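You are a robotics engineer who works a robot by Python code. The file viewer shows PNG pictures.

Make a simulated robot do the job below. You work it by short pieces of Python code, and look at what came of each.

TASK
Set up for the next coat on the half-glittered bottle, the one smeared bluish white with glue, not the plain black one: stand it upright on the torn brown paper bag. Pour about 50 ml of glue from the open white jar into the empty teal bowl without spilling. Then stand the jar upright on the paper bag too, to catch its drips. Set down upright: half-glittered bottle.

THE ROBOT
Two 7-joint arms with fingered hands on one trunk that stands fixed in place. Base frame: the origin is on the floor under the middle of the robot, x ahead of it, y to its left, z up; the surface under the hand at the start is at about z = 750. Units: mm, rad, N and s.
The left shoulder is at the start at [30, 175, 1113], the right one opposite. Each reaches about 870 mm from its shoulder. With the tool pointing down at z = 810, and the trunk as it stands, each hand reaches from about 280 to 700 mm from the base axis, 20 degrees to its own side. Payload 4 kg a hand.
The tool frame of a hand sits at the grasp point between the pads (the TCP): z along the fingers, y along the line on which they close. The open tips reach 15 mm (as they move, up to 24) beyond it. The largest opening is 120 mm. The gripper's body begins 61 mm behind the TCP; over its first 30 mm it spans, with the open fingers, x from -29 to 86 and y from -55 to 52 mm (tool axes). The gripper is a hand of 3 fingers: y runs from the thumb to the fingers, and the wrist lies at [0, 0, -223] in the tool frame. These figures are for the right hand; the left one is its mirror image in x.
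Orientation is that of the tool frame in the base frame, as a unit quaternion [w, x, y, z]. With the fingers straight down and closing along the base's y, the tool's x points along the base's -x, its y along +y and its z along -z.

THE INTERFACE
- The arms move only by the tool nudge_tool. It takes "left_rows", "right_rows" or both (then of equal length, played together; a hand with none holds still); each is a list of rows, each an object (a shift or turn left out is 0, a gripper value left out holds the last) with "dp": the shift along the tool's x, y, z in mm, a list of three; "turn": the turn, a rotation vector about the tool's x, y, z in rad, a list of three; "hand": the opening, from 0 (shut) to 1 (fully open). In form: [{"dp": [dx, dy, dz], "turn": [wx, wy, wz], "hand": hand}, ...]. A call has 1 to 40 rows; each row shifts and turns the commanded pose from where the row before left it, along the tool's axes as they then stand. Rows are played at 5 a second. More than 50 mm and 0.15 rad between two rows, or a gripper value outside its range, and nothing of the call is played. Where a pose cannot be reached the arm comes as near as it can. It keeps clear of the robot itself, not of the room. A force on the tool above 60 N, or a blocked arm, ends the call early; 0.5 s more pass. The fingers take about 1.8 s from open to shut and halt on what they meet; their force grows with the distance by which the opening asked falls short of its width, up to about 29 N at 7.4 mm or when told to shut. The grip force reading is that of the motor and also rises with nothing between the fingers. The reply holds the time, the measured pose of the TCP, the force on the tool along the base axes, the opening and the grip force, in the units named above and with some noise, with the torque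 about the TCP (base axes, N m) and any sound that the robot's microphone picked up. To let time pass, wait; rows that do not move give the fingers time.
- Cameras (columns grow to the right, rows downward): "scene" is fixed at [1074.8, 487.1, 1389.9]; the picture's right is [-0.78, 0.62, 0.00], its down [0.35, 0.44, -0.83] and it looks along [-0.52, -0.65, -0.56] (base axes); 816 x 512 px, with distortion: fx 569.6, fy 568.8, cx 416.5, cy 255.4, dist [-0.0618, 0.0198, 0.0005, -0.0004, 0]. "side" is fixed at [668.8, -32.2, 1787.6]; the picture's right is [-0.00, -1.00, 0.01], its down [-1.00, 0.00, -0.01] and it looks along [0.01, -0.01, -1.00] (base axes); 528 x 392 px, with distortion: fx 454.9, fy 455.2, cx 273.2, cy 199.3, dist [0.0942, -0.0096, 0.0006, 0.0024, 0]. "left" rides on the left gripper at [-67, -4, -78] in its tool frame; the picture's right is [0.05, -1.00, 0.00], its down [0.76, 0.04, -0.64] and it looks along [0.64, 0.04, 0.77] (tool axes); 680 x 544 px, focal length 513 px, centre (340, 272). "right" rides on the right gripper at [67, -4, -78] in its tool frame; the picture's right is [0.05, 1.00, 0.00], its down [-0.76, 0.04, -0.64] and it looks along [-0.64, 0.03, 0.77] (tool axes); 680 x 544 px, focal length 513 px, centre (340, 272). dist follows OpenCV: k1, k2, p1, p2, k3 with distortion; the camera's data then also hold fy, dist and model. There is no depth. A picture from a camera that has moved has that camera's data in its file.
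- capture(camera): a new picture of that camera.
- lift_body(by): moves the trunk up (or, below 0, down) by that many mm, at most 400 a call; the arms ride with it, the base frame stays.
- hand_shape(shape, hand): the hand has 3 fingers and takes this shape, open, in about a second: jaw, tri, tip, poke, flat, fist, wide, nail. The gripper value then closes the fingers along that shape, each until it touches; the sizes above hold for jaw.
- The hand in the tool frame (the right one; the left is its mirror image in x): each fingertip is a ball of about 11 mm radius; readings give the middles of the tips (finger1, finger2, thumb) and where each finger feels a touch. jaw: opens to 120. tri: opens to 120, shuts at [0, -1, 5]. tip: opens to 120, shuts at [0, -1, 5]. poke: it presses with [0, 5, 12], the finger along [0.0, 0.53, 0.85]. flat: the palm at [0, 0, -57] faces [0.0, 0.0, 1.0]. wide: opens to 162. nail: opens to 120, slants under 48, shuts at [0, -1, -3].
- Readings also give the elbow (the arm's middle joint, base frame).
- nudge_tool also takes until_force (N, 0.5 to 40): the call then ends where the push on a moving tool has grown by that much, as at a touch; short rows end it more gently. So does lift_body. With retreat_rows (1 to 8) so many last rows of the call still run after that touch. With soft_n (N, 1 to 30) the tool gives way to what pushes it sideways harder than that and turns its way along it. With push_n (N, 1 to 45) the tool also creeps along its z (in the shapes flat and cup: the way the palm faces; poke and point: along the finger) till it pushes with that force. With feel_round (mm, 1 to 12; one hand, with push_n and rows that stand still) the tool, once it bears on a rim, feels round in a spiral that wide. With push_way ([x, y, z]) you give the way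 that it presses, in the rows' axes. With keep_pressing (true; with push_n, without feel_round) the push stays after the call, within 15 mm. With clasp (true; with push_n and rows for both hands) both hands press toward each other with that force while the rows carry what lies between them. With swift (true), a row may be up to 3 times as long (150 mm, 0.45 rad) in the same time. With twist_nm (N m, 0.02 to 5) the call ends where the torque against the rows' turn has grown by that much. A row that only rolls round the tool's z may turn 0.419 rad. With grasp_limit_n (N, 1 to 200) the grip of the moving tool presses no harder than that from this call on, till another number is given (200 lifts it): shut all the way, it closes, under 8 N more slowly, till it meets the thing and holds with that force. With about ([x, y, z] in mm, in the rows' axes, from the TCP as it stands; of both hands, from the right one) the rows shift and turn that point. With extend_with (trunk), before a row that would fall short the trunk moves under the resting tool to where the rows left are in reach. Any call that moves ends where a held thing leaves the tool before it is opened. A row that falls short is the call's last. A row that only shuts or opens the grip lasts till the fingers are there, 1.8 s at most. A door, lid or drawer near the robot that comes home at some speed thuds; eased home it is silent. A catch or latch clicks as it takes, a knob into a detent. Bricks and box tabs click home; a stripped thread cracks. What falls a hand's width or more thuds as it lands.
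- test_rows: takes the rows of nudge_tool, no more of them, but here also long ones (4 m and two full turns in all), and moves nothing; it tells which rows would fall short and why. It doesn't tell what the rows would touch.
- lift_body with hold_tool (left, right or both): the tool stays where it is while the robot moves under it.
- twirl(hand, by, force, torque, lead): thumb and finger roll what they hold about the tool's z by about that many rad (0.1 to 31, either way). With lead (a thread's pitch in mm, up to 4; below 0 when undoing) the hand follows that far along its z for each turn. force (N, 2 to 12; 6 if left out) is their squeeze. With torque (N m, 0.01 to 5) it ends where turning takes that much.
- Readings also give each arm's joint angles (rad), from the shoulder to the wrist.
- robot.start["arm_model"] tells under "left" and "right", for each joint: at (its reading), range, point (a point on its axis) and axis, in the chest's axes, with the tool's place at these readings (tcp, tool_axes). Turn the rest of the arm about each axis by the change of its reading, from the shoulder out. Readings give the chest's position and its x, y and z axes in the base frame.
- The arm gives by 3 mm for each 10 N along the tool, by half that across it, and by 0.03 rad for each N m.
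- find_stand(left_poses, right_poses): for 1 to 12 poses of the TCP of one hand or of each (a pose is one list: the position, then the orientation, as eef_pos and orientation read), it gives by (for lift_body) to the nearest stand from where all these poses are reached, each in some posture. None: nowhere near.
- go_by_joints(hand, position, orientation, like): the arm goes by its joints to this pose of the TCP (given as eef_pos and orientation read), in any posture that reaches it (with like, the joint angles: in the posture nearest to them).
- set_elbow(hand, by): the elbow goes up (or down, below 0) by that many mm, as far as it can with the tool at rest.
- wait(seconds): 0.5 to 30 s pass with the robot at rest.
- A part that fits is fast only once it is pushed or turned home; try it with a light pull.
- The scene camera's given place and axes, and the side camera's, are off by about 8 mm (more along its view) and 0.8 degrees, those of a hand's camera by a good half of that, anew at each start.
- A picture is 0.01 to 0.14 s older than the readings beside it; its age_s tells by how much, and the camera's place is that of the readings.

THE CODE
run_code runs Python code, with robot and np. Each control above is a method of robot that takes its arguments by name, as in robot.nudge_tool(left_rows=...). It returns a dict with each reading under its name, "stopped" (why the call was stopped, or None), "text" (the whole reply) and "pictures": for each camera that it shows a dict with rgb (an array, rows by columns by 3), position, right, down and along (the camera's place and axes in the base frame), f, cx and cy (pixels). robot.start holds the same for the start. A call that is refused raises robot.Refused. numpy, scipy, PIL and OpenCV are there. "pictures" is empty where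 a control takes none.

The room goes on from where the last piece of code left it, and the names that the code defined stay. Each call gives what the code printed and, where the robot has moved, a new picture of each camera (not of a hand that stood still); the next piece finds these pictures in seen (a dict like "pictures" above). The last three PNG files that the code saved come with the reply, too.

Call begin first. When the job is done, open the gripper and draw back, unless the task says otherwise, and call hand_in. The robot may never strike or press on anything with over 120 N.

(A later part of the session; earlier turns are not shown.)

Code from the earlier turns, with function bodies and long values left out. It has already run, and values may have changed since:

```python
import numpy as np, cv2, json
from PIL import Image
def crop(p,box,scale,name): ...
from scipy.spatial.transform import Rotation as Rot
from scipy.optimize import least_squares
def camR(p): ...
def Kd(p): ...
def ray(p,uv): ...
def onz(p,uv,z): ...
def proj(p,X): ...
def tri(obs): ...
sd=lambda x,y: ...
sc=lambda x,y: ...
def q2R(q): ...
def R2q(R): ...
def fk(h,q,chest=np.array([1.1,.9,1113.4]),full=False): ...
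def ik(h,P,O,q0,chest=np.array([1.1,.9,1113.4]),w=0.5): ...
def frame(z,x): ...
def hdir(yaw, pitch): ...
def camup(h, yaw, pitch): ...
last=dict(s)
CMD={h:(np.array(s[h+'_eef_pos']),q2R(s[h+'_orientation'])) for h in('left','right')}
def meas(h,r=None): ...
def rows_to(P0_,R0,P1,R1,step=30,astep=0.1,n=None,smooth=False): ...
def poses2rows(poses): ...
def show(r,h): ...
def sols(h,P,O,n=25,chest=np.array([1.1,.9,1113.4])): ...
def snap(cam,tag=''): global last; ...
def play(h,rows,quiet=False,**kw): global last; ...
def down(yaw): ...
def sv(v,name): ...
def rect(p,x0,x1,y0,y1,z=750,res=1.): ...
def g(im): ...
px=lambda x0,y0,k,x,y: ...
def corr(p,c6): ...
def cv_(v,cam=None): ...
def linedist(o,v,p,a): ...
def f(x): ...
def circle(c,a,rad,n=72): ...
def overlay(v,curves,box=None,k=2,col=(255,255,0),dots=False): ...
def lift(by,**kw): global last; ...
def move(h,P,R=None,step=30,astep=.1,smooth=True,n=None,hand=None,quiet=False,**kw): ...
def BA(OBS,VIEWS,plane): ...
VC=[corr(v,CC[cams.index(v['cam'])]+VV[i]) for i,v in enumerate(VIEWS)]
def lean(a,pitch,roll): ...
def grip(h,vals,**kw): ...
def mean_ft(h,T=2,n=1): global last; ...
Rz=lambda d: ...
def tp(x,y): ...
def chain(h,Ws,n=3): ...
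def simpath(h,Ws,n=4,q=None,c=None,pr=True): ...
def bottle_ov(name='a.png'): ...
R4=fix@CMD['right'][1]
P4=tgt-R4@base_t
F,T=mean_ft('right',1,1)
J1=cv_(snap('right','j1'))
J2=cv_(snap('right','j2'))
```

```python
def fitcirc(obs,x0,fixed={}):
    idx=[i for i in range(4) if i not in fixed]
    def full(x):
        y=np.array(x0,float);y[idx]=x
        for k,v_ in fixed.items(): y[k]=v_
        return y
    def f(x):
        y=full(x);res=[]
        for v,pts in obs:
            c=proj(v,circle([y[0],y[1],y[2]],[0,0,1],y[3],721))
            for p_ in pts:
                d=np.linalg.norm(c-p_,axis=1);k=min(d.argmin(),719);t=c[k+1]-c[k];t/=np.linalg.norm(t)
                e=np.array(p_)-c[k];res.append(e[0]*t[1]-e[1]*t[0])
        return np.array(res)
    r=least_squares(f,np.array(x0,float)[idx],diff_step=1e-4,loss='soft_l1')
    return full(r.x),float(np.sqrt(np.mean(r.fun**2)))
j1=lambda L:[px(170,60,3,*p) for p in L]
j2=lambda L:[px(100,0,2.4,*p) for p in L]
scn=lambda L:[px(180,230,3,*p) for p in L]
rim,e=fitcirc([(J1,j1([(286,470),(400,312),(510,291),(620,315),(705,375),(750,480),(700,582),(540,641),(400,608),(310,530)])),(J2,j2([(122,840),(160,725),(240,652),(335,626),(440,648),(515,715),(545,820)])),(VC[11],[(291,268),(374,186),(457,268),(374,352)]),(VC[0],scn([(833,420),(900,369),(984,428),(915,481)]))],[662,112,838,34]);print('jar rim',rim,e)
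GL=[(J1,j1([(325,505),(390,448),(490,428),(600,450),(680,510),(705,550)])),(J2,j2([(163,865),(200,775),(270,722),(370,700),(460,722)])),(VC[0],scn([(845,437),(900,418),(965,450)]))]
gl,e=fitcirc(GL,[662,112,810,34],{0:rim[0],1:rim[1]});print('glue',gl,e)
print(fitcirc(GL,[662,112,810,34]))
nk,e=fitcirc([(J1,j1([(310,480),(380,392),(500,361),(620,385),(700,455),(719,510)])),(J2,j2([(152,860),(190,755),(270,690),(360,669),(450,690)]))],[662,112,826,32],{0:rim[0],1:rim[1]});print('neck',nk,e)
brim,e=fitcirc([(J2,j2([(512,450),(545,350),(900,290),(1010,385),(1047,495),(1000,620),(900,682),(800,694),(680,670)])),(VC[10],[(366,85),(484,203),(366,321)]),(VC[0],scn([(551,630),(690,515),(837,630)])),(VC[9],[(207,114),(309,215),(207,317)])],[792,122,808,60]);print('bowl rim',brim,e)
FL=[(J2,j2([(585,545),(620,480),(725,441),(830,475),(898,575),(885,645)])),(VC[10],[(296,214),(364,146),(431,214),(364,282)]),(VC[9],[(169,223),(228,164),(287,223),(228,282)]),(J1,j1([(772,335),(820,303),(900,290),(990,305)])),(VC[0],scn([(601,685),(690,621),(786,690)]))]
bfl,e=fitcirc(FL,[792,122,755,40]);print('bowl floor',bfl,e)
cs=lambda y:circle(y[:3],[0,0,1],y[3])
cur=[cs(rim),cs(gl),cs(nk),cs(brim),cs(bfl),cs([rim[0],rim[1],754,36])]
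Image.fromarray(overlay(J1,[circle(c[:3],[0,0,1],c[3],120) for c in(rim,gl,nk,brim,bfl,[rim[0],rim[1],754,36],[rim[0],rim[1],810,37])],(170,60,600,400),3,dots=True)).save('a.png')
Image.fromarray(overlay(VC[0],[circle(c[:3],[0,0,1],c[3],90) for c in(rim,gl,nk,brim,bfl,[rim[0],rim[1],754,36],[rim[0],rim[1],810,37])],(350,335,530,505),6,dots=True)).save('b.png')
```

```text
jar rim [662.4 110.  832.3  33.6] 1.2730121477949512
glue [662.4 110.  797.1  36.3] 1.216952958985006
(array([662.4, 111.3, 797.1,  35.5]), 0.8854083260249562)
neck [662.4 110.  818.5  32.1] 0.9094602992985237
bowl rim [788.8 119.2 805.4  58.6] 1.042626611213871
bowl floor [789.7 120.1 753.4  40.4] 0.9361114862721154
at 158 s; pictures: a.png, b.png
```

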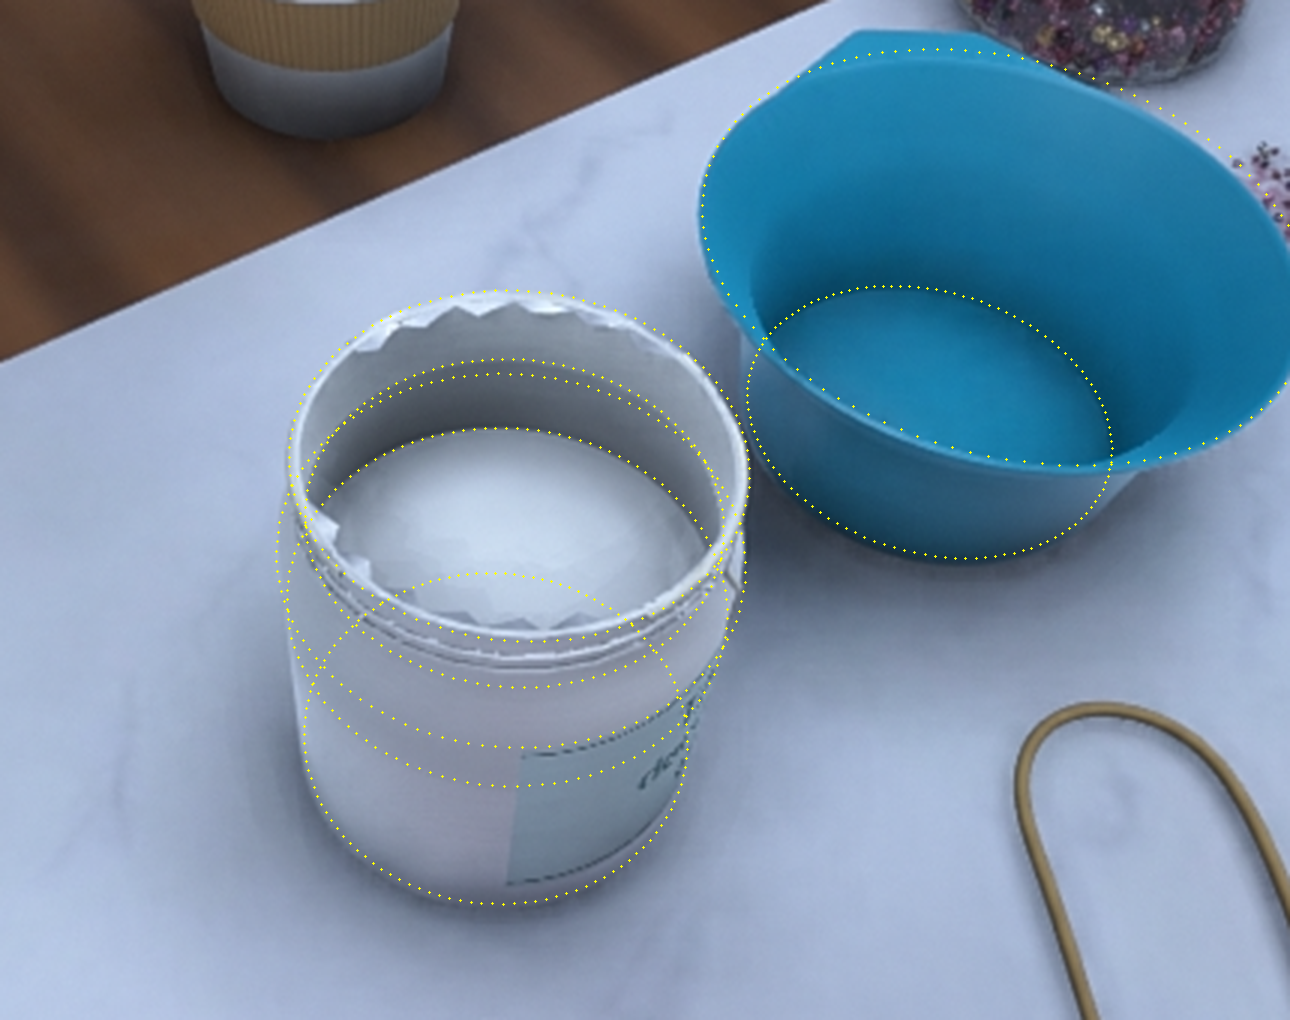

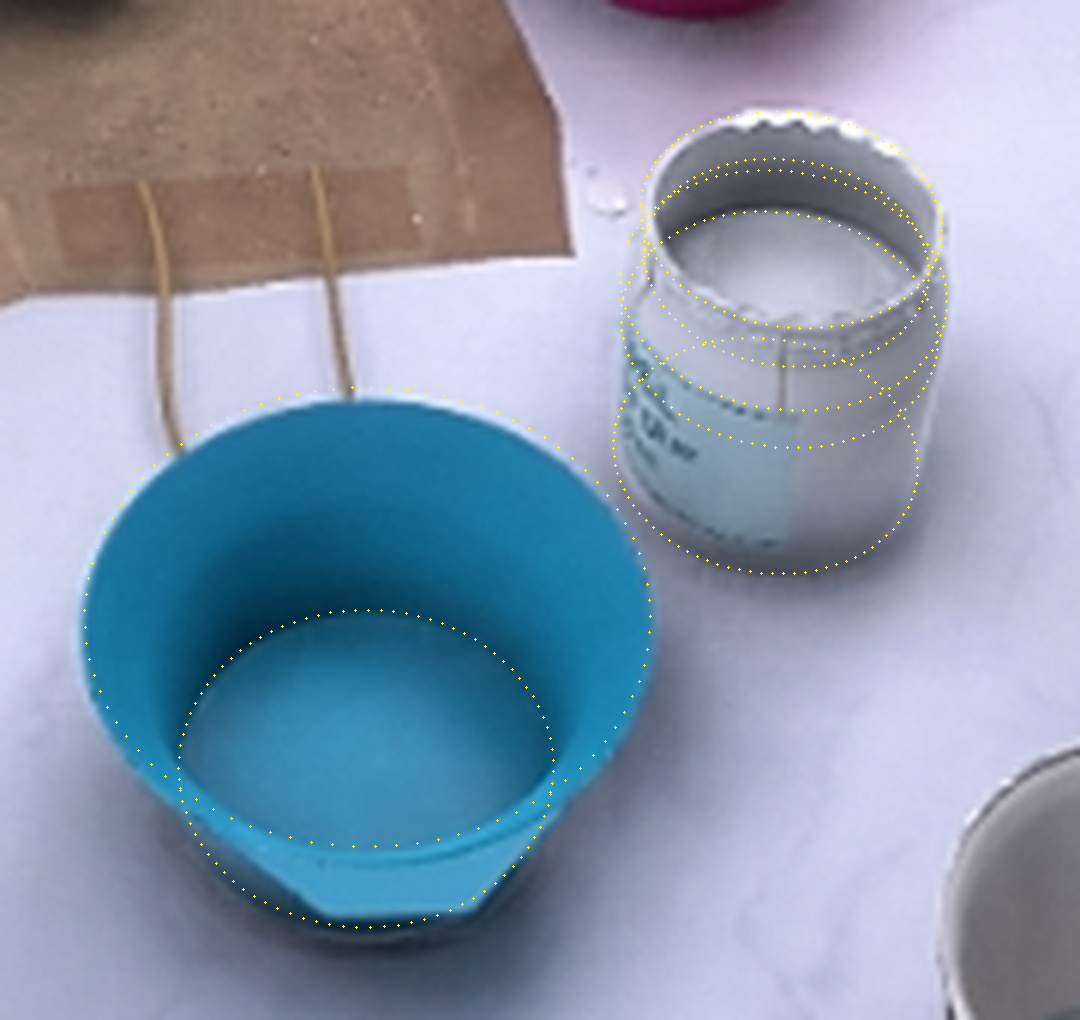

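```python
gx=np.arange(-37,37.01,.5);gz=np.arange(2.75,82.3,.5)
def rin(z): return np.interp(z,[2.5,5,60,68.5,82.3],[34,35.5,35.5,32.1,32.1])
GX,GZ=np.meshgrid(gx,gz);WD=2*np.sqrt(np.clip(rin(GZ)**2-GX**2,0,None))*.25/1000
def retained(th,head=0):
    t=np.radians(th);hh=GZ*np.cos(t)-GX*np.sin(t)-(82.3*np.cos(t)-32.1*np.sin(t))-head
    return float((WD*np.clip(.5-hh/.5,0,1)).sum())
V0=float(WD[GZ<47.1].sum());print('V0',V0,[(t,round(V0-retained(t))) for t in range(44,68,2)])
JC=np.array([662.4,110.5,750.]);BC=np.array([789.3,119.7,753.4])
PSI=-35;PIT=40
Rj=camup('left',PSI,PIT)
Pj=JC+[0,0,47]-hdir(PSI,0)*2
jb_t=Rj.T@(JC-Pj);ja_t=Rj.T@np.array([0,0,1.])
def pourpose(th,psi,lipxy,lipz):
    d=hdir(psi-90,0);R0=camup('left',psi,PIT)
    # make the jar's axis vertical, then tip toward d
    a0=R0@ja_t;R0=Rot.from_rotvec(np.cross(a0,[0,0,1])).as_matrix()@R0
    lip_t=jb_t+ja_t*82.3+R0.T@d*33
    R=Rot.from_rotvec(np.cross([0,0,1],d)*np.radians(th)).as_matrix()@R0
    return np.r_[lipxy,lipz]-R@lip_t,R
for psi in(-20,-35,-50,-60):
    print('psi',psi)
    d=hdir(psi-90,0)
    Ws=[(Pj-Rj[:,2]*90,Rj),(Pj,Rj),(Pj+[0,0,80],Rj)]+[pourpose(t,psi,BC[:2]+d[:2]*12,z) for t,z in[(0,905),(30,888),(45,874),(60,862)]]
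    simpath('left',Ws,n=5)
```

```text
V0 175.6678167378047 [(44, -14), (46, -5), (48, 5), (50, 15), (52, 26), (54, 36), (56, 47), (58, 57), (60, 67), (62, 77), (64, 86), (66, 95)]
psi -20
[0.58, 0.73, 0.55, 1.86, -0.8, -0.01, 1.36] 0.1 elbow [ 245.5  365.5 1182.6] wrist [464.6 249.  997.9]
[0.4, 0.96, 0.42, 1.61, -0.79, -0.03, 1.36] 0.0 elbow [ 305.3  325.5 1128.9] wrist [521.1 209.5 940.1]
[0.43, 0.83, 0.55, 1.63, -0.75, 0.13, 1.37] 0.0 elbow [ 279.7  333.3 1168.7] wrist [ 521.1  209.5 1020.1]
[0.22, 1.14, 0.44, 0.93, -0.71, 0.35, 1.45] 0.0 elbow [ 342.8  263.1 1093.5] wrist [ 634.3  198.4 1012.8]
[-0.3, 1.15, -0.54, 1.09, -0.79, 0.01, 1.89] 0.1 elbow [ 338.4  139.9 1137.3] wrist [614.5 143.7 997.9]
[-0.55, 1.39, -1.07, 1.14, -0.55, -0.12, 1.97] 0.0 elbow [ 329.7   53.7 1099.2] wrist [605.  117.7 973.6]
[-0.65, 1.67, -1.44, 1.16, -0.33, -0.15, 1.99] 0.0 elbow [ 315.6    1.  1032.4] wrist [596.8  95.2 944.5]
psi -35
[0.58, 0.73, 0.55, 1.86, -0.8, -0.01, 1.36] 0.1 elbow [ 245.5  365.5 1182.6] wrist [464.6 249.  997.9]
[0.4, 0.96, 0.42, 1.61, -0.79, -0.03, 1.36] 0.0 elbow [ 305.3  325.5 1128.9] wrist [521.1 209.5 940.1]
[0.43, 0.83, 0.55, 1.63, -0.75, 0.13, 1.37] 0.0 elbow [ 279.7  333.3 1168.7] wrist [ 521.1  209.5 1020.1]
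[0.31, 1.34, 0.84, 0.61, -0.67, 0.69, 0.89] 0.1 elbow [ 352.7  263.  1036.3] wrist [ 659.9  235.8 1012.8]
[0.13, 1.11, 0.21, 1.0, -0.95, 0.14, 1.29] 0.1 elbow [ 343.2  244.6 1108.2] wrist [626.7 188.1 997.9]
[-0.27, 1.18, -0.57, 1.12, -0.58, -0.22, 1.35] 0.0 elbow [ 343.   146.5 1127.3] wrist [610.8 165.5 973.6]
[-0.47, 1.37, -0.97, 1.19, -0.16, -0.41, 1.18] 0.0 elbow [ 337.9   74.8 1097.6] wrist [597.  145.9 944.5]
psi -50
[0.58, 0.73, 0.55, 1.86, -0.8, -0.01, 1.36] 0.1 elbow [ 245.5  365.5 1182.6] wrist [464.6 249.  997.9]
[0.4, 0.96, 0.42, 1.61, -0.79, -0.03, 1.36] 0.0 elbow [ 305.3  325.5 1128.9] wrist [521.1 209.5 940.1]
[0.43, 0.83, 0.55, 1.63, -0.75, 0.13, 1.37] 0.0 elbow [ 279.7  333.3 1168.7] wrist [ 521.1  209.5 1020.1]
[0.22, 1.47, 1.01, 0.23, -0.6, 1.01, 0.46] 21.5 elbow [ 362.5  219.2 1010.3] wrist [ 669.2  259.3 1010.1]
[0.12, 1.53, 0.98, 0.08, -0.67, 0.78, 0.1] 18.6 elbow [ 365.2  183.4 1000.1] wrist [ 670.6  232.7 1001.1]
[0.12, 1.57, 0.98, 0.08, -0.66, 0.59, -0.11] 39.1 elbow [364.7 176.4 988.5] wrist [670.9 219.3 978.7]
[0.12, 1.63, 1.05, 0.08, -0.58, 0.38, -0.46] 56.7 elbow [363.3 169.3 973.1] wrist [669.2 206.3 945.7]
psi -60
[0.58, 0.73, 0.55, 1.86, -0.8, -0.01, 1.36] 0.1 elbow [ 245.5  365.5 1182.6] wrist [464.6 249.  997.9]
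[0.4, 0.96, 0.42, 1.61, -0.79, -0.03, 1.36] 0.0 elbow [ 305.3  325.5 1128.9] wrist [521.1 209.5 940.1]
[0.43, 0.83, 0.55, 1.63, -0.75, 0.13, 1.37] 0.0 elbow [ 279.7  333.3 1168.7] wrist [ 521.1  209.5 1020.1]
[0.23, 1.47, 1.06, 0.22, -0.59, 1.1, 0.32] 44.5 elbow [ 362.   223.1 1009.6] wrist [ 668.1  267.4 1008.8]
[0.21, 1.5, 1.07, 0.23, -0.65, 0.82, -0.05] 0.5 elbow [ 363.1  214.5 1003.9] wrist [670.2 250.4 997.8]
[0.42, 1.38, 0.97, 0.77, -0.77, 0.37, 0.02] 0.0 elbow [ 345.   290.2 1014.8] wrist [646.9 236.7 973.6]
[0.46, 1.34, 0.86, 0.96, -0.87, 0.05, -0.0] 0.0 elbow [ 337.8  308.1 1019.3] wrist [626.1 224.7 944.5]
at 158 s; pictures: none, as the robot has not moved
```

```python
move('right',[570,-70,945],camup('right',50,20),step=20,quiet=True)
lift(100,hold_tool='right')
for psi in(-25,-35):
    print('psi',psi)
    d=hdir(psi-90,0)
    Ws=[(Pj-Rj[:,2]*90,Rj),(Pj,Rj),(Pj+[0,0,75],Rj)]+[pourpose(t,psi,BC[:2]+d[:2]*k,z) for t,z,k in[(20,895,40),(35,884,12),(45,874,12),(52,868,12),(60,862,12)]]
    simpath('left',Ws,n=5)
    print(robot.test_rows(left_rows=chain('left',Ws))['text'])
```

```text
lift None [-0.2, 0.1, 1109.9] [array([0.5, 2.6, 1.5]), array([-1.1,  0.4, -1.3])]
psi -25
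[0.21, 0.89, -0.04, 1.8, -1.1, -0.41, 1.79] 0.0 elbow [ 304.7  294.1 1258.8] wrist [464.6 249.  997.9]
[0.19, 1.15, 0.0, 1.48, -1.14, -0.34, 1.86] 0.0 elbow [ 342.6  265.3 1186.5] wrist [521.1 209.4 940.1]
[0.19, 0.98, 0.09, 1.58, -1.29, -0.23, 2.02] 0.0 elbow [ 319.9  279.7 1239.3] wrist [ 521.1  209.4 1015.1]
[-0.12, 1.28, -0.3, 1.02, -0.9, -0.08, 1.89] 0.0 elbow [ 356.9  169.8 1179.2] wrist [ 613.6  151.1 1007.6]
[-0.31, 1.44, -0.8, 1.0, -0.55, -0.21, 1.83] 0.0 elbow [ 354.2  107.8 1155. ] wrist [613.2 150.2 991.2]
[-0.43, 1.6, -1.11, 1.02, -0.27, -0.26, 1.78] 0.0 elbow [ 344.1   61.8 1122.4] wrist [605.5 133.8 973.6]
[-0.49, 1.73, -1.29, 1.03, -0.1, -0.27, 1.75] 0.0 elbow [ 334.5   38.4 1093.4] wrist [600.6 123.2 960.4]
[-0.52, 1.88, -1.5, 1.03, 0.09, -0.24, 1.72] 0.0 elbow [ 321.5   20.9 1055.7] wrist [595.4 112.1 944.5]
every row is in reach
left fingertips at the last pose, as now bent (base frame): [[827.0, 174.0, 941.0], [818.0, 200.0, 929.0], [790.0, 122.0, 812.0]]
psi -35
[0.21, 0.89, -0.04, 1.8, -1.1, -0.41, 1.79] 0.0 elbow [ 304.7  294.1 1258.8] wrist [464.6 249.  997.9]
[0.19, 1.15, 0.0, 1.48, -1.14, -0.34, 1.86] 0.0 elbow [ 342.6  265.3 1186.5] wrist [521.1 209.4 940.1]
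[0.19, 0.98, 0.09, 1.58, -1.29, -0.23, 2.02] 0.0 elbow [ 319.9  279.7 1239.3] wrist [ 521.1  209.4 1015.1]
[-0.03, 1.28, -0.22, 0.96, -1.75, -0.2, 2.54] 0.1 elbow [ 358.3  195.2 1169.2] wrist [ 621.5  181.1 1007.5]
[-0.13, 1.35, -0.49, 0.94, -0.92, -0.24, 1.77] 0.1 elbow [ 360.6  163.9 1157.1] wrist [621.2 180.3 991.3]
[-0.28, 1.47, -0.82, 0.99, -0.46, -0.36, 1.54] 0.0 elbow [ 356.9  113.9 1142.6] wrist [610.8 165.5 973.6]
[-0.36, 1.56, -0.99, 1.02, -0.22, -0.42, 1.42] 0.0 elbow [ 351.9   86.6 1125.6] wrist [604.  155.9 960.4]
[-0.42, 1.67, -1.14, 1.03, 0.02, -0.46, 1.29] 0.0 elbow [ 344.3   61.9 1101.8] wrist [597.  145.9 944.5]
every row is in reach
left fingertips at the last pose, as now bent (base frame): [[835.0, 167.0, 941.0], [831.0, 194.0, 929.0], [790.0, 121.0, 812.0]]
at 163 s; pictures: scene, right, left, side
```

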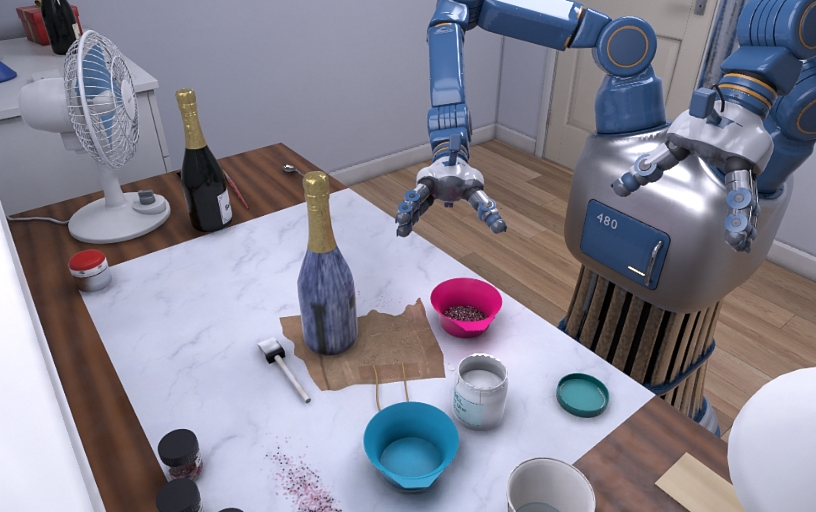

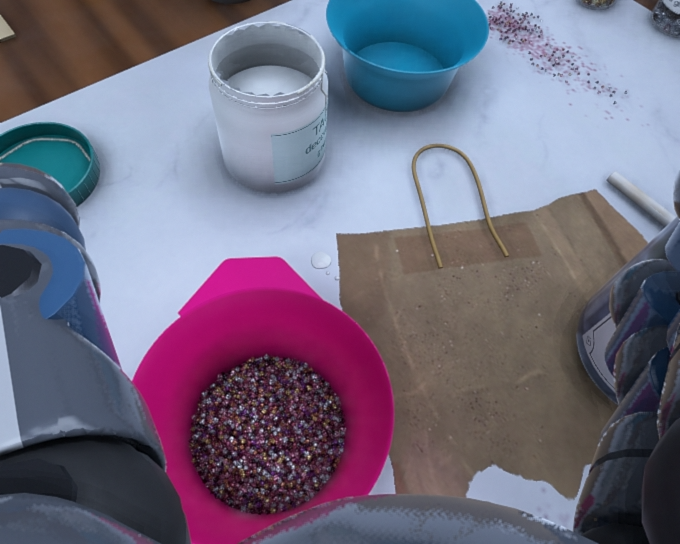

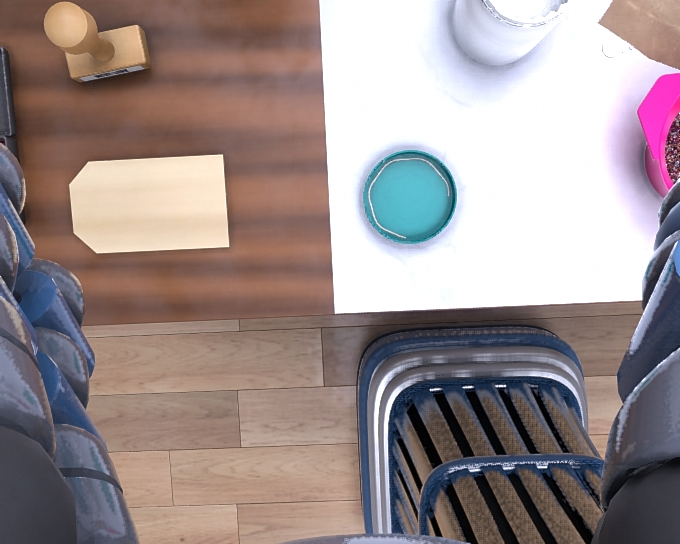

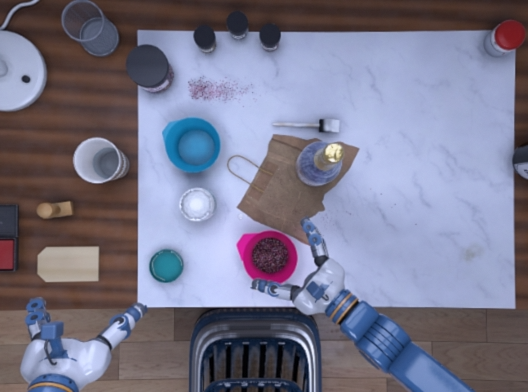

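```python
move('left',[600,150,960],Rj,step=25)
d=hdir(PSI-90,0);LIP=BC[:2]+d[:2]*12
up=np.array([0,0,50.])
def PP(t,z,xy=None): return pourpose(t,PSI,LIP if xy is None else xy,z)
for t,z,k in[(20,895,40),(35,884,12),(45,874,12),(52,868,12),(58,864,12)]:
    P,R=PP(t,z,BC[:2]+d[:2]*k); move('left',P+up,R,step=15,astep=.06,hand=.62)
move('right',[675,-5,960],camup('right',48,20),step=20)
```

```text
left t 166.0 stop None pos [600.5 149.5 962.9] z [0.629, -0.44, -0.641] x [-0.526, 0.365, -0.768]
   F [0.2, 0.5, -0.3] T [0.01, 0.02, 0.01] open 119.9 gf 0.0 q [0.583, 0.707, 0.555, 1.881, -0.52, -0.007, 1.096] elbow [238.8, 365.4, 1290.0] chest [-0.1, -0.2, 1109.9]
   err [ 0.5 -0.5  2.9] [-0.2, -0.06, 0.11] touch None
left t 170.7 stop None pos [791.9 124.  926.5] z [0.751, -0.262, -0.606] x [-0.38, 0.579, -0.721]
   F [-0.6, 0.7, 0.5] T [0.03, 0.0, 0.01] open 75.0 gf 0.0 q [0.155, 1.175, 0.25, 1.009, -0.538, 0.141, 0.981] elbow [348.3, 245.9, 1187.5] chest [0.0, 0.1, 1109.9]
   err [2.5 0.6 3.4] [-0.3, 0.27, 0.02] touch None
left t 172.5 stop None pos [808.8 150.8 925.8] z [0.839, -0.142, -0.525] x [-0.273, 0.725, -0.633]
   F [0.2, 0.2, -0.2] T [0.04, 0.02, -0.01] open 75.0 gf 0.1 q [0.014, 1.189, -0.079, 1.007, -0.529, -0.061, 1.021] elbow [352.9, 214.7, 1193.8] chest [0.0, 0.3, 1109.9]
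   err [0.9 1.1 1.8] [-0.37, -0.05, -0.08] touch None
left t 174.0 stop None pos [809.6 152.7 923.4] z [0.889, -0.068, -0.453] x [-0.215, 0.811, -0.544]
   F [0.1, -0.1, -0.2] T [0.02, 0.0, 0.01] open 75.0 gf 0.0 q [-0.209, 1.267, -0.52, 1.072, -0.384, -0.269, 1.138] elbow [354.8, 149.9, 1197.1] chest [0.1, -0.8, 1113.4]
   err [1.1 2.1 1. ] [-0.15, -0.12, 0.04] touch None
left t 175.2 stop None pos [809.6 152.3 923.5] z [0.917, -0.028, -0.398] x [-0.179, 0.862, -0.475]
   F [-0.3, 0.2, 0.4] T [0.02, 0.02, -0.01] open 75.0 gf 0.0 q [-0.298, 1.332, -0.691, 1.1, -0.216, -0.358, 1.063] elbow [353.2, 124.1, 1187.4] chest [-0.0, -0.9, 1113.4]
   err [1.2 1.9 1.2] [-0.24, 0.16, -0.15] touch None
left t 176.1 stop None pos [807.1 151.4 924.5] z [0.939, 0.003, -0.344] x [-0.151, 0.902, -0.405]
   F [0.1, 0.5, -0.4] T [0.01, -0.06, -0.08] open 75.0 gf 0.0 q [-0.365, 1.396, -0.817, 1.126, -0.068, -0.428, 0.984] elbow [351.6, 99.9, 1176.1] chest [-0.0, -1.0, 1113.4]
   err [-0.9  1.5  1.2] [0.02, 0.2, -0.28] touch None
right t 178.4 stop None pos [672.3  -4.1 959.7] z [0.625, 0.702, -0.341] x [0.231, 0.251, 0.94]
   F [-0.7, -1.0, 0.3] T [-0.01, 0.05, 0.0] open 119.0 gf 0.0 q [0.606, 1.257, 0.942, 1.546, 1.775, -0.01, -1.649] elbow [311.9, -353.7, 1132.3] chest [1.5, 0.8, 1110.9]
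   err [-2.7  0.9 -0.3] [0.21, 0.17, 0.19] touch None
at 178 s; pictures: scene, right, left, side
```

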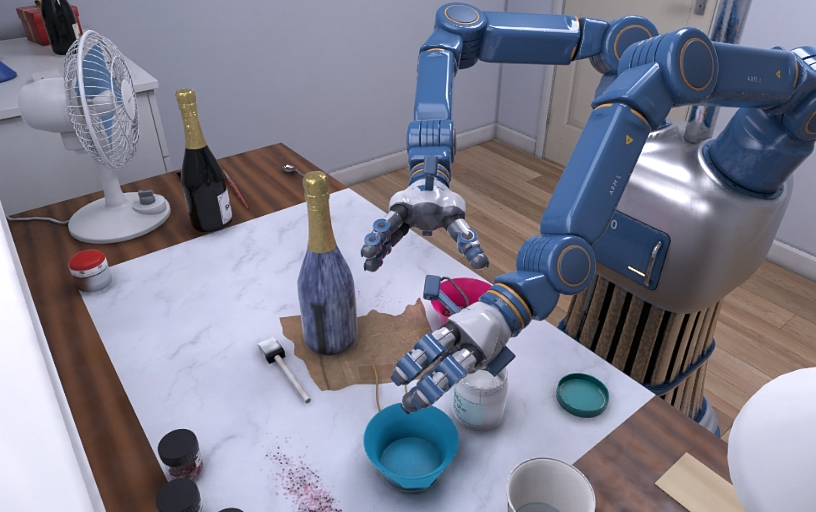

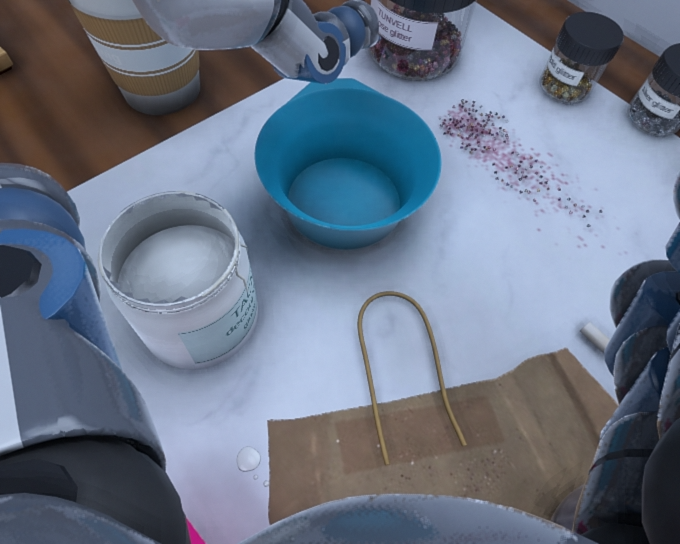

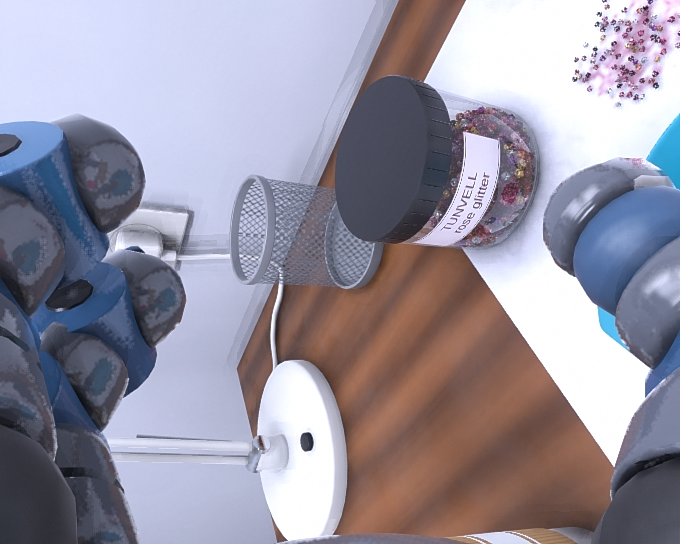

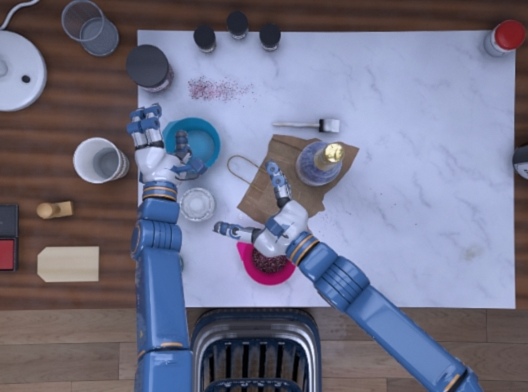

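```python
OBSP=(np.array([680,0,962.]),camup('right',48,13))
move('right',*OBSP,step=20,quiet=True)
robot.wait(seconds=.6)
B0=[cv_(snap('right','b0')) for i in range(4)]
move('right',[610,-60,950],camup('right',55,15),step=20,quiet=True)
for t,z,k in[(35,884,12),(20,895,40)]:
    P,R=PP(t,z,BC[:2]+d[:2]*k); move('left',P+up,R,step=15,astep=.06,quiet=True)
move('left',[620,140,930],Rj,step=20,hand=.92,quiet=True)
move('left',Pj-Rj[:,2]*85,Rj,step=15)
vl=cv_(snap('left','prejar'))
cs=lambda y,n=120:circle(y[:3],[0,0,1],y[3],n)
Image.fromarray(overlay(vl,[cs(rim),cs([JC[0],JC[1],754,36]),cs(gl)],(140,0,540,400),2.5,col=(255,0,0),dots=True)).save('a.png')
```

```text
left t 191.1 stop None pos [608.5 150.1 853.6] z [0.627, -0.441, -0.642] x [-0.529, 0.365, -0.767]
   F [-0.4, -0.5, -0.3] T [-0.03, -0.03, 0.03] open 110.1 gf 0.2 q [0.562, 0.934, 0.436, 1.794, -0.653, -0.147, 1.112] elbow [282.3, 364.7, 1213.6] chest [0.3, -0.1, 1101.2]
   err [1.1 1.1 2. ] [-0.25, 0.12, 0.08] touch None
at 191 s; pictures: scene, right, left, side, a.png
```

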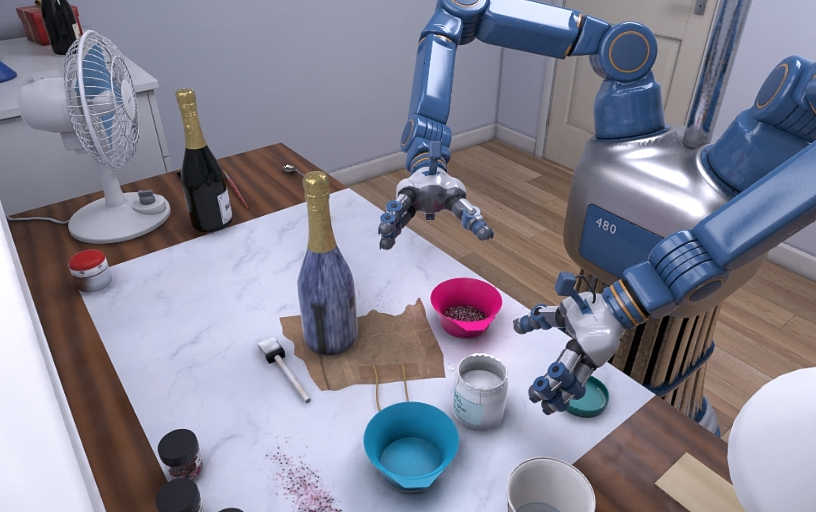

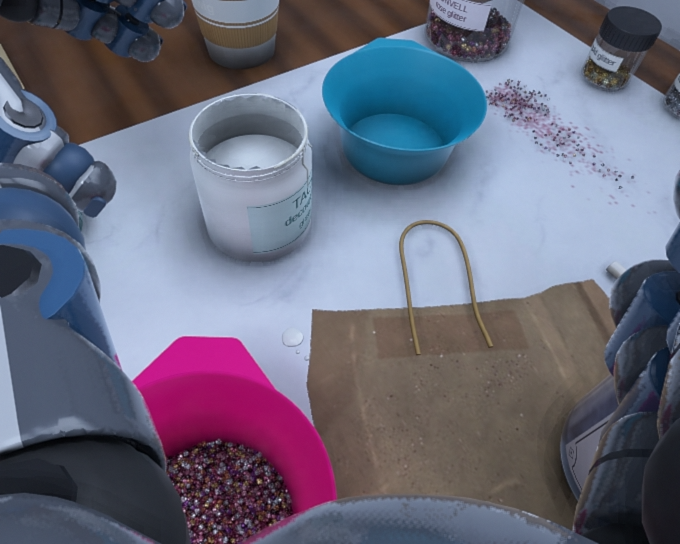

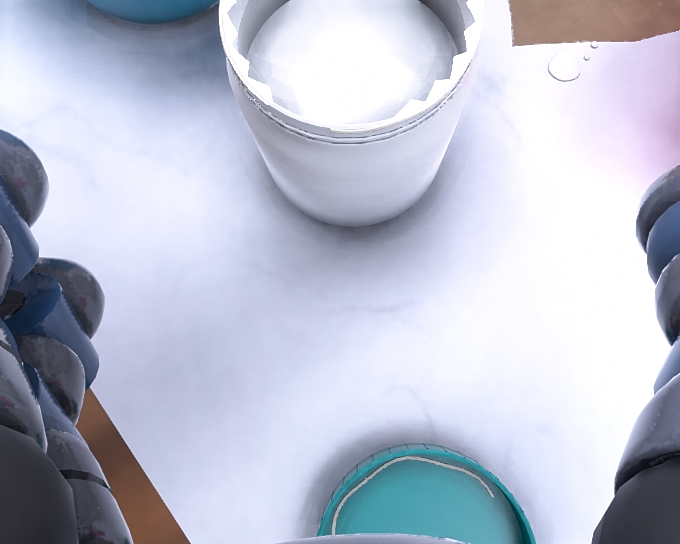

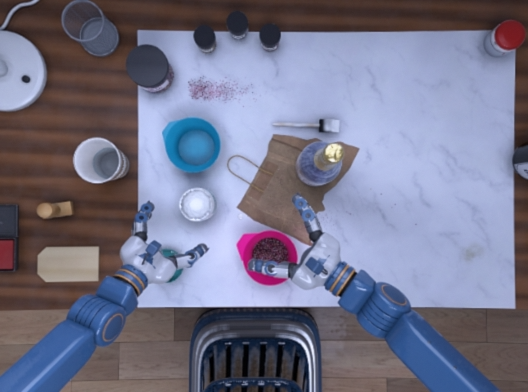

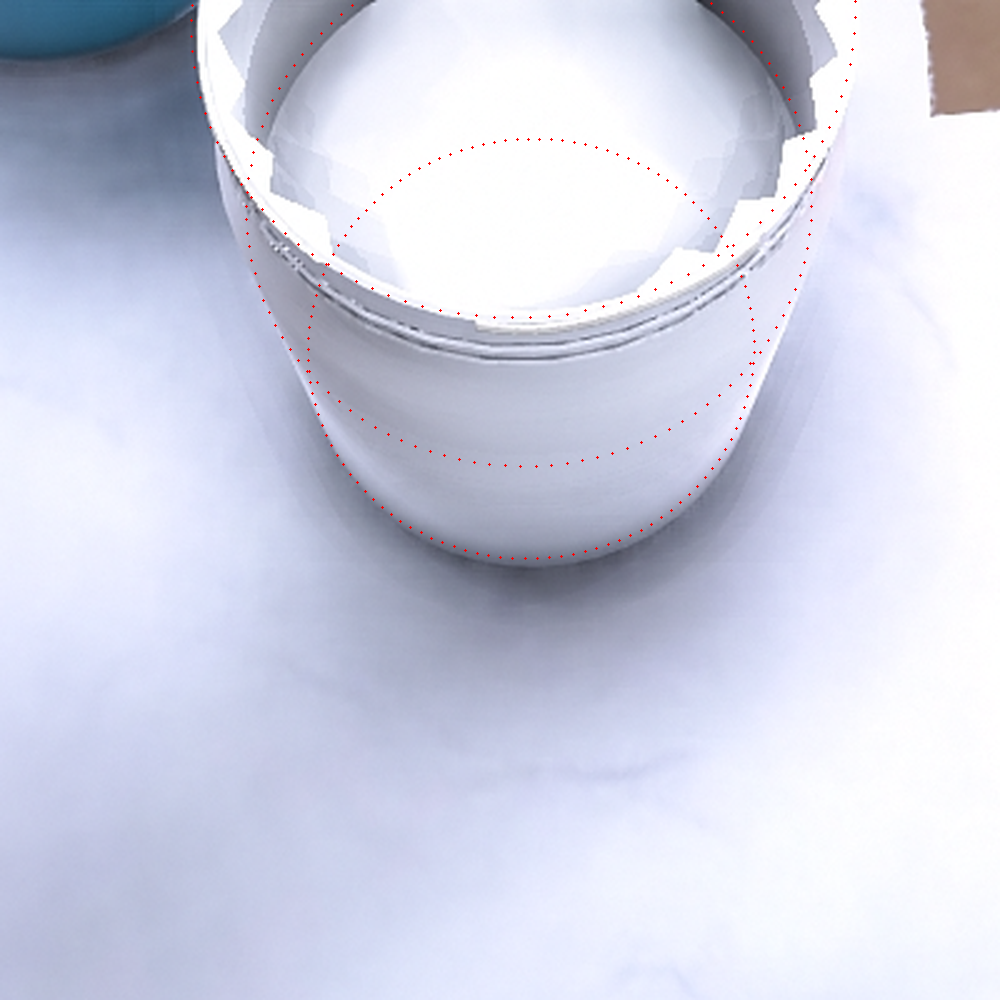

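```python
base_f=[]
for i in range(3):
    F,T=mean_ft('left',10);base_f.append(F);print(F.tolist(),last['right_mean force'])
r=move('left',Pj-Rj[:,2]*15,Rj,step=5,smooth=False,until_force=2.5)
if not r['stopped']: r=move('left',Pj+[0,0,-1],Rj,step=1.5,smooth=False,until_force=2)
```

```text
[0.03, -0.03, 0.01] [-0.06, -0.04, -0.04]
[-0.01, 0.02, -0.02] [-0.06, 0.08, -0.05]
[-0.04, -0.07, -0.05] [-0.01, -0.04, 0.02]
left t 224.4 stop None pos [650.8 119.6 807.4] z [0.627, -0.442, -0.642] x [-0.527, 0.366, -0.767]
   F [-0.1, -0.2, 0.2] T [-0.02, 0.0, -0.03] open 110.1 gf 0.2 q [0.468, 1.126, 0.407, 1.564, -0.637, -0.119, 1.093] elbow [315.2, 334.9, 1163.1] chest [0.3, -0.1, 1101.2]
   err [-0.5  1.4  0.8] [-0.22, 0.06, -0.05] touch None
left t 226.9 stop None pos [661.  113.3 796.9] z [0.627, -0.442, -0.642] x [-0.527, 0.366, -0.767]
   F [-0.2, 0.1, -0.1] T [0.01, -0.03, 0.01] open 110.1 gf 0.2 q [0.457, 1.175, 0.412, 1.503, -0.641, -0.101, 1.086] elbow [324.7, 329.7, 1146.6] chest [0.3, -0.1, 1101.2]
   err [0.2 1.7 0.9] [-0.22, 0.06, -0.05] touch None
at 227 s; pictures: scene, left, side
```

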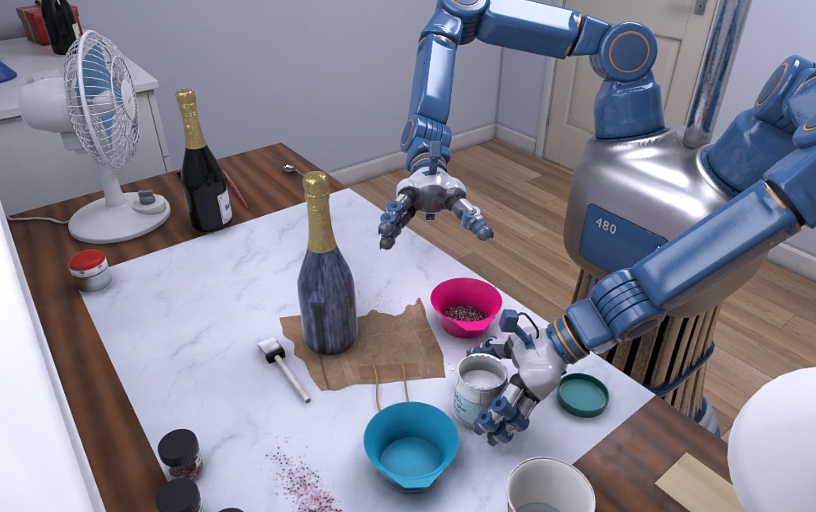

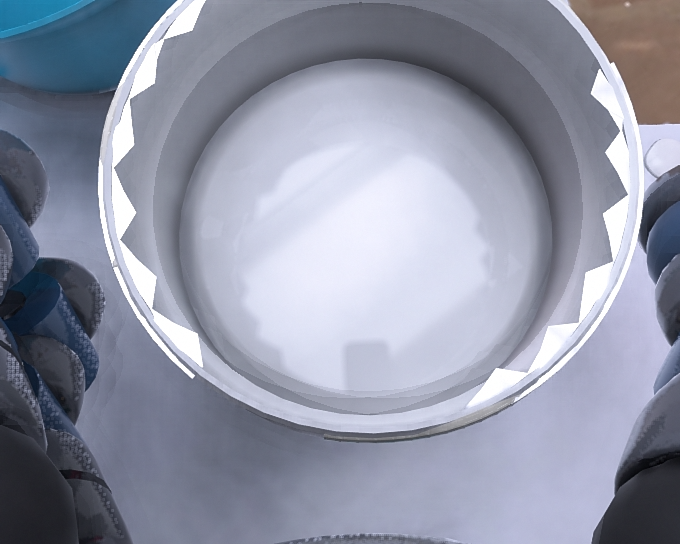

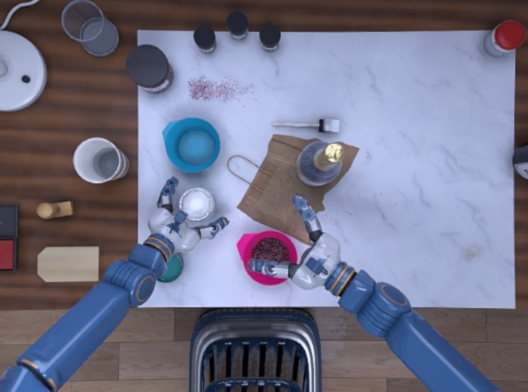

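```python
def avg(cam,n=4,tag=''):
    vs_=[snap(cam,tag) for i in range(n)];v=dict(vs_[0])
    v['rgb']=np.mean([x['rgb'] for x in vs_],0).round().astype(np.uint8)
    for k in('position','right','down','along'): v[k]=np.mean([x[k] for x in vs_],0)
    return cv_(v)
L0=avg('left',4,'l0')
def edgefit(v,c0,fixed={},band=5,sign=0,angles=None,sig=1.,chan=None,it=3,thr=0):
    G=v['rgb'].astype(np.float32);G=G.mean(2) if chan is None else G@np.array(chan,np.float32);G=cv2.GaussianBlur(G,(0,0),sig)
    c=np.array(c0,float);angles=np.arange(0,360,4) if angles is None else np.array(angles)
    for _ in range(it):
        t=np.radians(angles);dd=np.c_[np.cos(t),np.sin(t),0*t]
        p=proj(v,c[:3]+c[3]*dd);tg=proj(v,c[:3]+c[3]*np.c_[np.cos(t+.01),np.sin(t+.01),0*t])-p
        nr=np.c_[tg[:,1],-tg[:,0]];nr/=np.linalg.norm(nr,axis=1)[:,None]
        nr*=np.sign(np.sum(nr*(proj(v,c[:3]+(c[3]+1)*dd)-p),1))[:,None]
        ss=np.arange(-band,band+.01,.25);pts=[]
        for p_,n_ in zip(p,nr):
            q=(p_+ss[:,None]*n_).astype(np.float32)
            if q.min()<2 or q[:,0].max()>G.shape[1]-3 or q[:,1].max()>G.shape[0]-3: continue
            gr=np.gradient(cv2.remap(G,q[None,:,0],q[None,:,1],cv2.INTER_CUBIC)[0])*4
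            gr=np.abs(gr) if sign==0 else gr*sign
            k=gr.argmax()
            if 0<k<len(ss)-1 and gr[k]>thr: pts.append(q[k])
        c,e=fitcirc([(v,pts)],c,fixed)
    return c,e,pts
rim2,e=fitcirc([(L0,[(100,170),(641,170),(375,442),(168,10),(570,10),(130,295),(600,310),(480,417)])],rim,{3:33.6});print(rim2,e)
g2,e=fitcirc([(L0,[(179,235),(365,59),(552,235),(230,110),(500,110),(215,335),(515,340)])],gl,{3:35.5});print(g2,e)
g2,e,pts=edgefit(L0,g2,{3:35.5},sign=-1,angles=np.arange(-35-120,-35+120,4));print(np.round(g2,2).tolist(),e)
n2,e=fitcirc([(L0,[(153,200),(362,3),(583,200),(220,62),(510,58),(170,285),(565,285)])],nk,{3:32.1});print(n2,e)
Pm,Rm=meas('left');print('jar in tool',Rm.T@(np.r_[g2[:2],797]-Pm))
Image.fromarray(overlay(L0,[cs(rim2),cs(g2),cs(n2)],(80,0,660,460),2,col=(255,0,0),dots=True)).save('a.png')
```

```text
[661.8 109.3 830.6  33.6] 2.124354840540129
[662.9 108.4 795.9  35.5] 2.195299479319935
[662.14, 109.16, 796.08, 35.5] 1.1117702788668202
[661.8 109.2 817.1  32.1] 1.3031786132992538
jar in tool [-2.2 -2.7  2.5]
at 227 s; pictures: a.png
```

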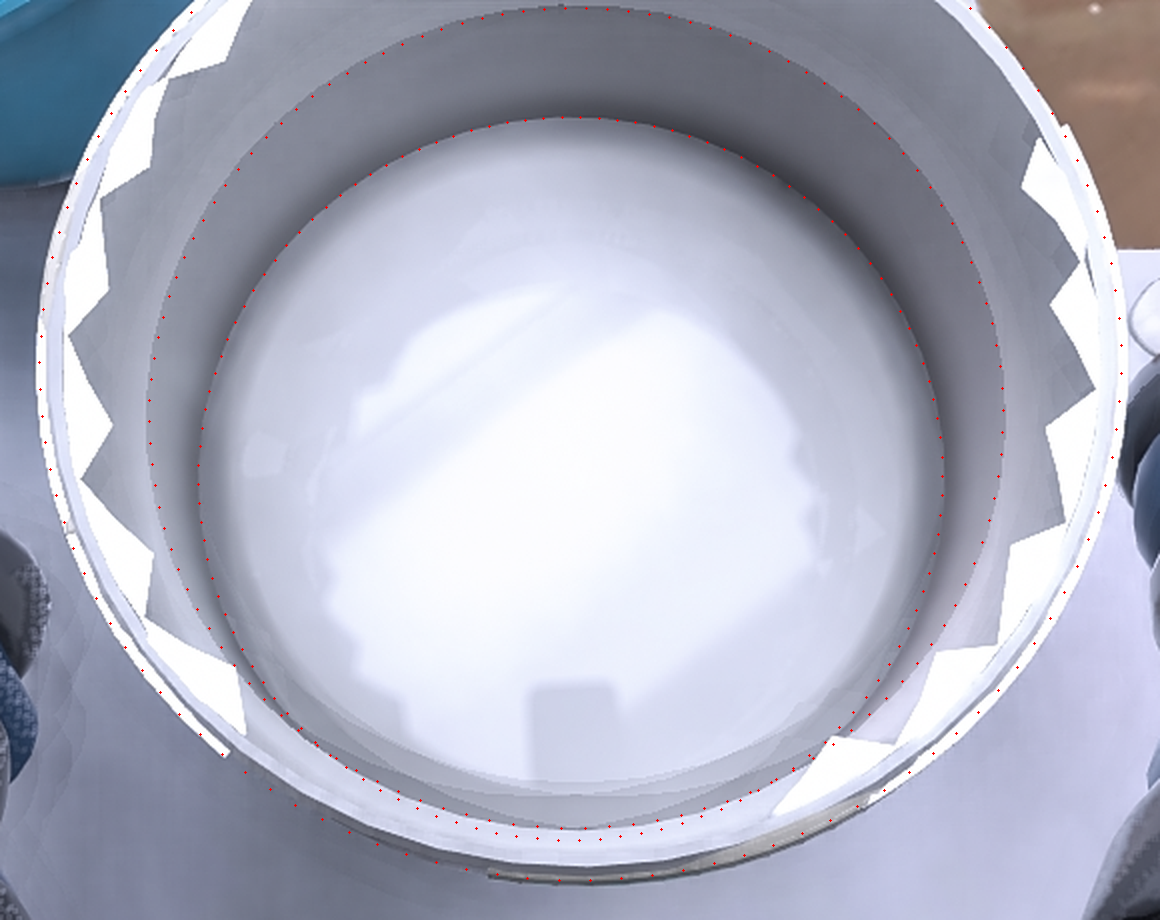

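```python
move('left',CMD['left'][0]+Rj@np.array([0,-1.6,0])+[0,0,-1],Rj,step=1,smooth=False,quiet=True)
r=grip('left',[.8,.74,.69],grasp_limit_n=15)
r=grip('left',[.66,.63,.60,.57,.5,0,0,0],grasp_limit_n=15)
F,T=mean_ft('left',1,2);print(F,T.tolist())
Pmj,Rmj=meas('left')
L1=avg('left',4,'l1')
g3,e,pts=edgefit(L1,np.r_[g2[:2],796,35.5],{3:35.5},band=14,sign=-1,angles=np.arange(-35-110,-35+110,4));print(np.round(g3,2).tolist(),e)
```

```text
left t 229.9 stop None pos [659.8 111.2 794.8] z [0.627, -0.442, -0.642] x [-0.527, 0.366, -0.767]
   F [0.5, -0.1, 0.1] T [0.05, 0.01, 0.0] open 82.9 gf 0.0 q [0.449, 1.175, 0.403, 1.506, -0.635, -0.11, 1.087] elbow [323.1, 327.3, 1148.2] chest [0.2, -0.1, 1101.2]
   tips [[-15.0, 52.0, 5.3], [14.7, 51.4, 4.9], [-0.1, -53.3, 2.9]] touch None
left t 232.3 stop None pos [659.8 111.3 794.4] z [0.629, -0.44, -0.641] x [-0.526, 0.365, -0.768]
   F [-0.5, 0.4, -0.6] T [0.01, -0.03, 0.03] open 64.0 gf 16.0 q [0.449, 1.175, 0.401, 1.506, -0.634, -0.112, 1.087] elbow [323.1, 327.3, 1148.2] chest [0.3, -0.1, 1101.2]
   tips [[-15.3, 43.7, 4.8], [15.3, 44.4, 4.5], [-0.5, -43.2, 3.1]] touch [[-14.0, 35.0, 2.8], [13.9, 35.7, 5.8], [0.9, -35.3, 1.5]]
[-0.1  0.2  0.1] [0.025, -0.03, 0.005]
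[662.8, 111.31, 797.2, 35.5] 3.67054493058413
at 234 s; pictures: scene, left, side
```

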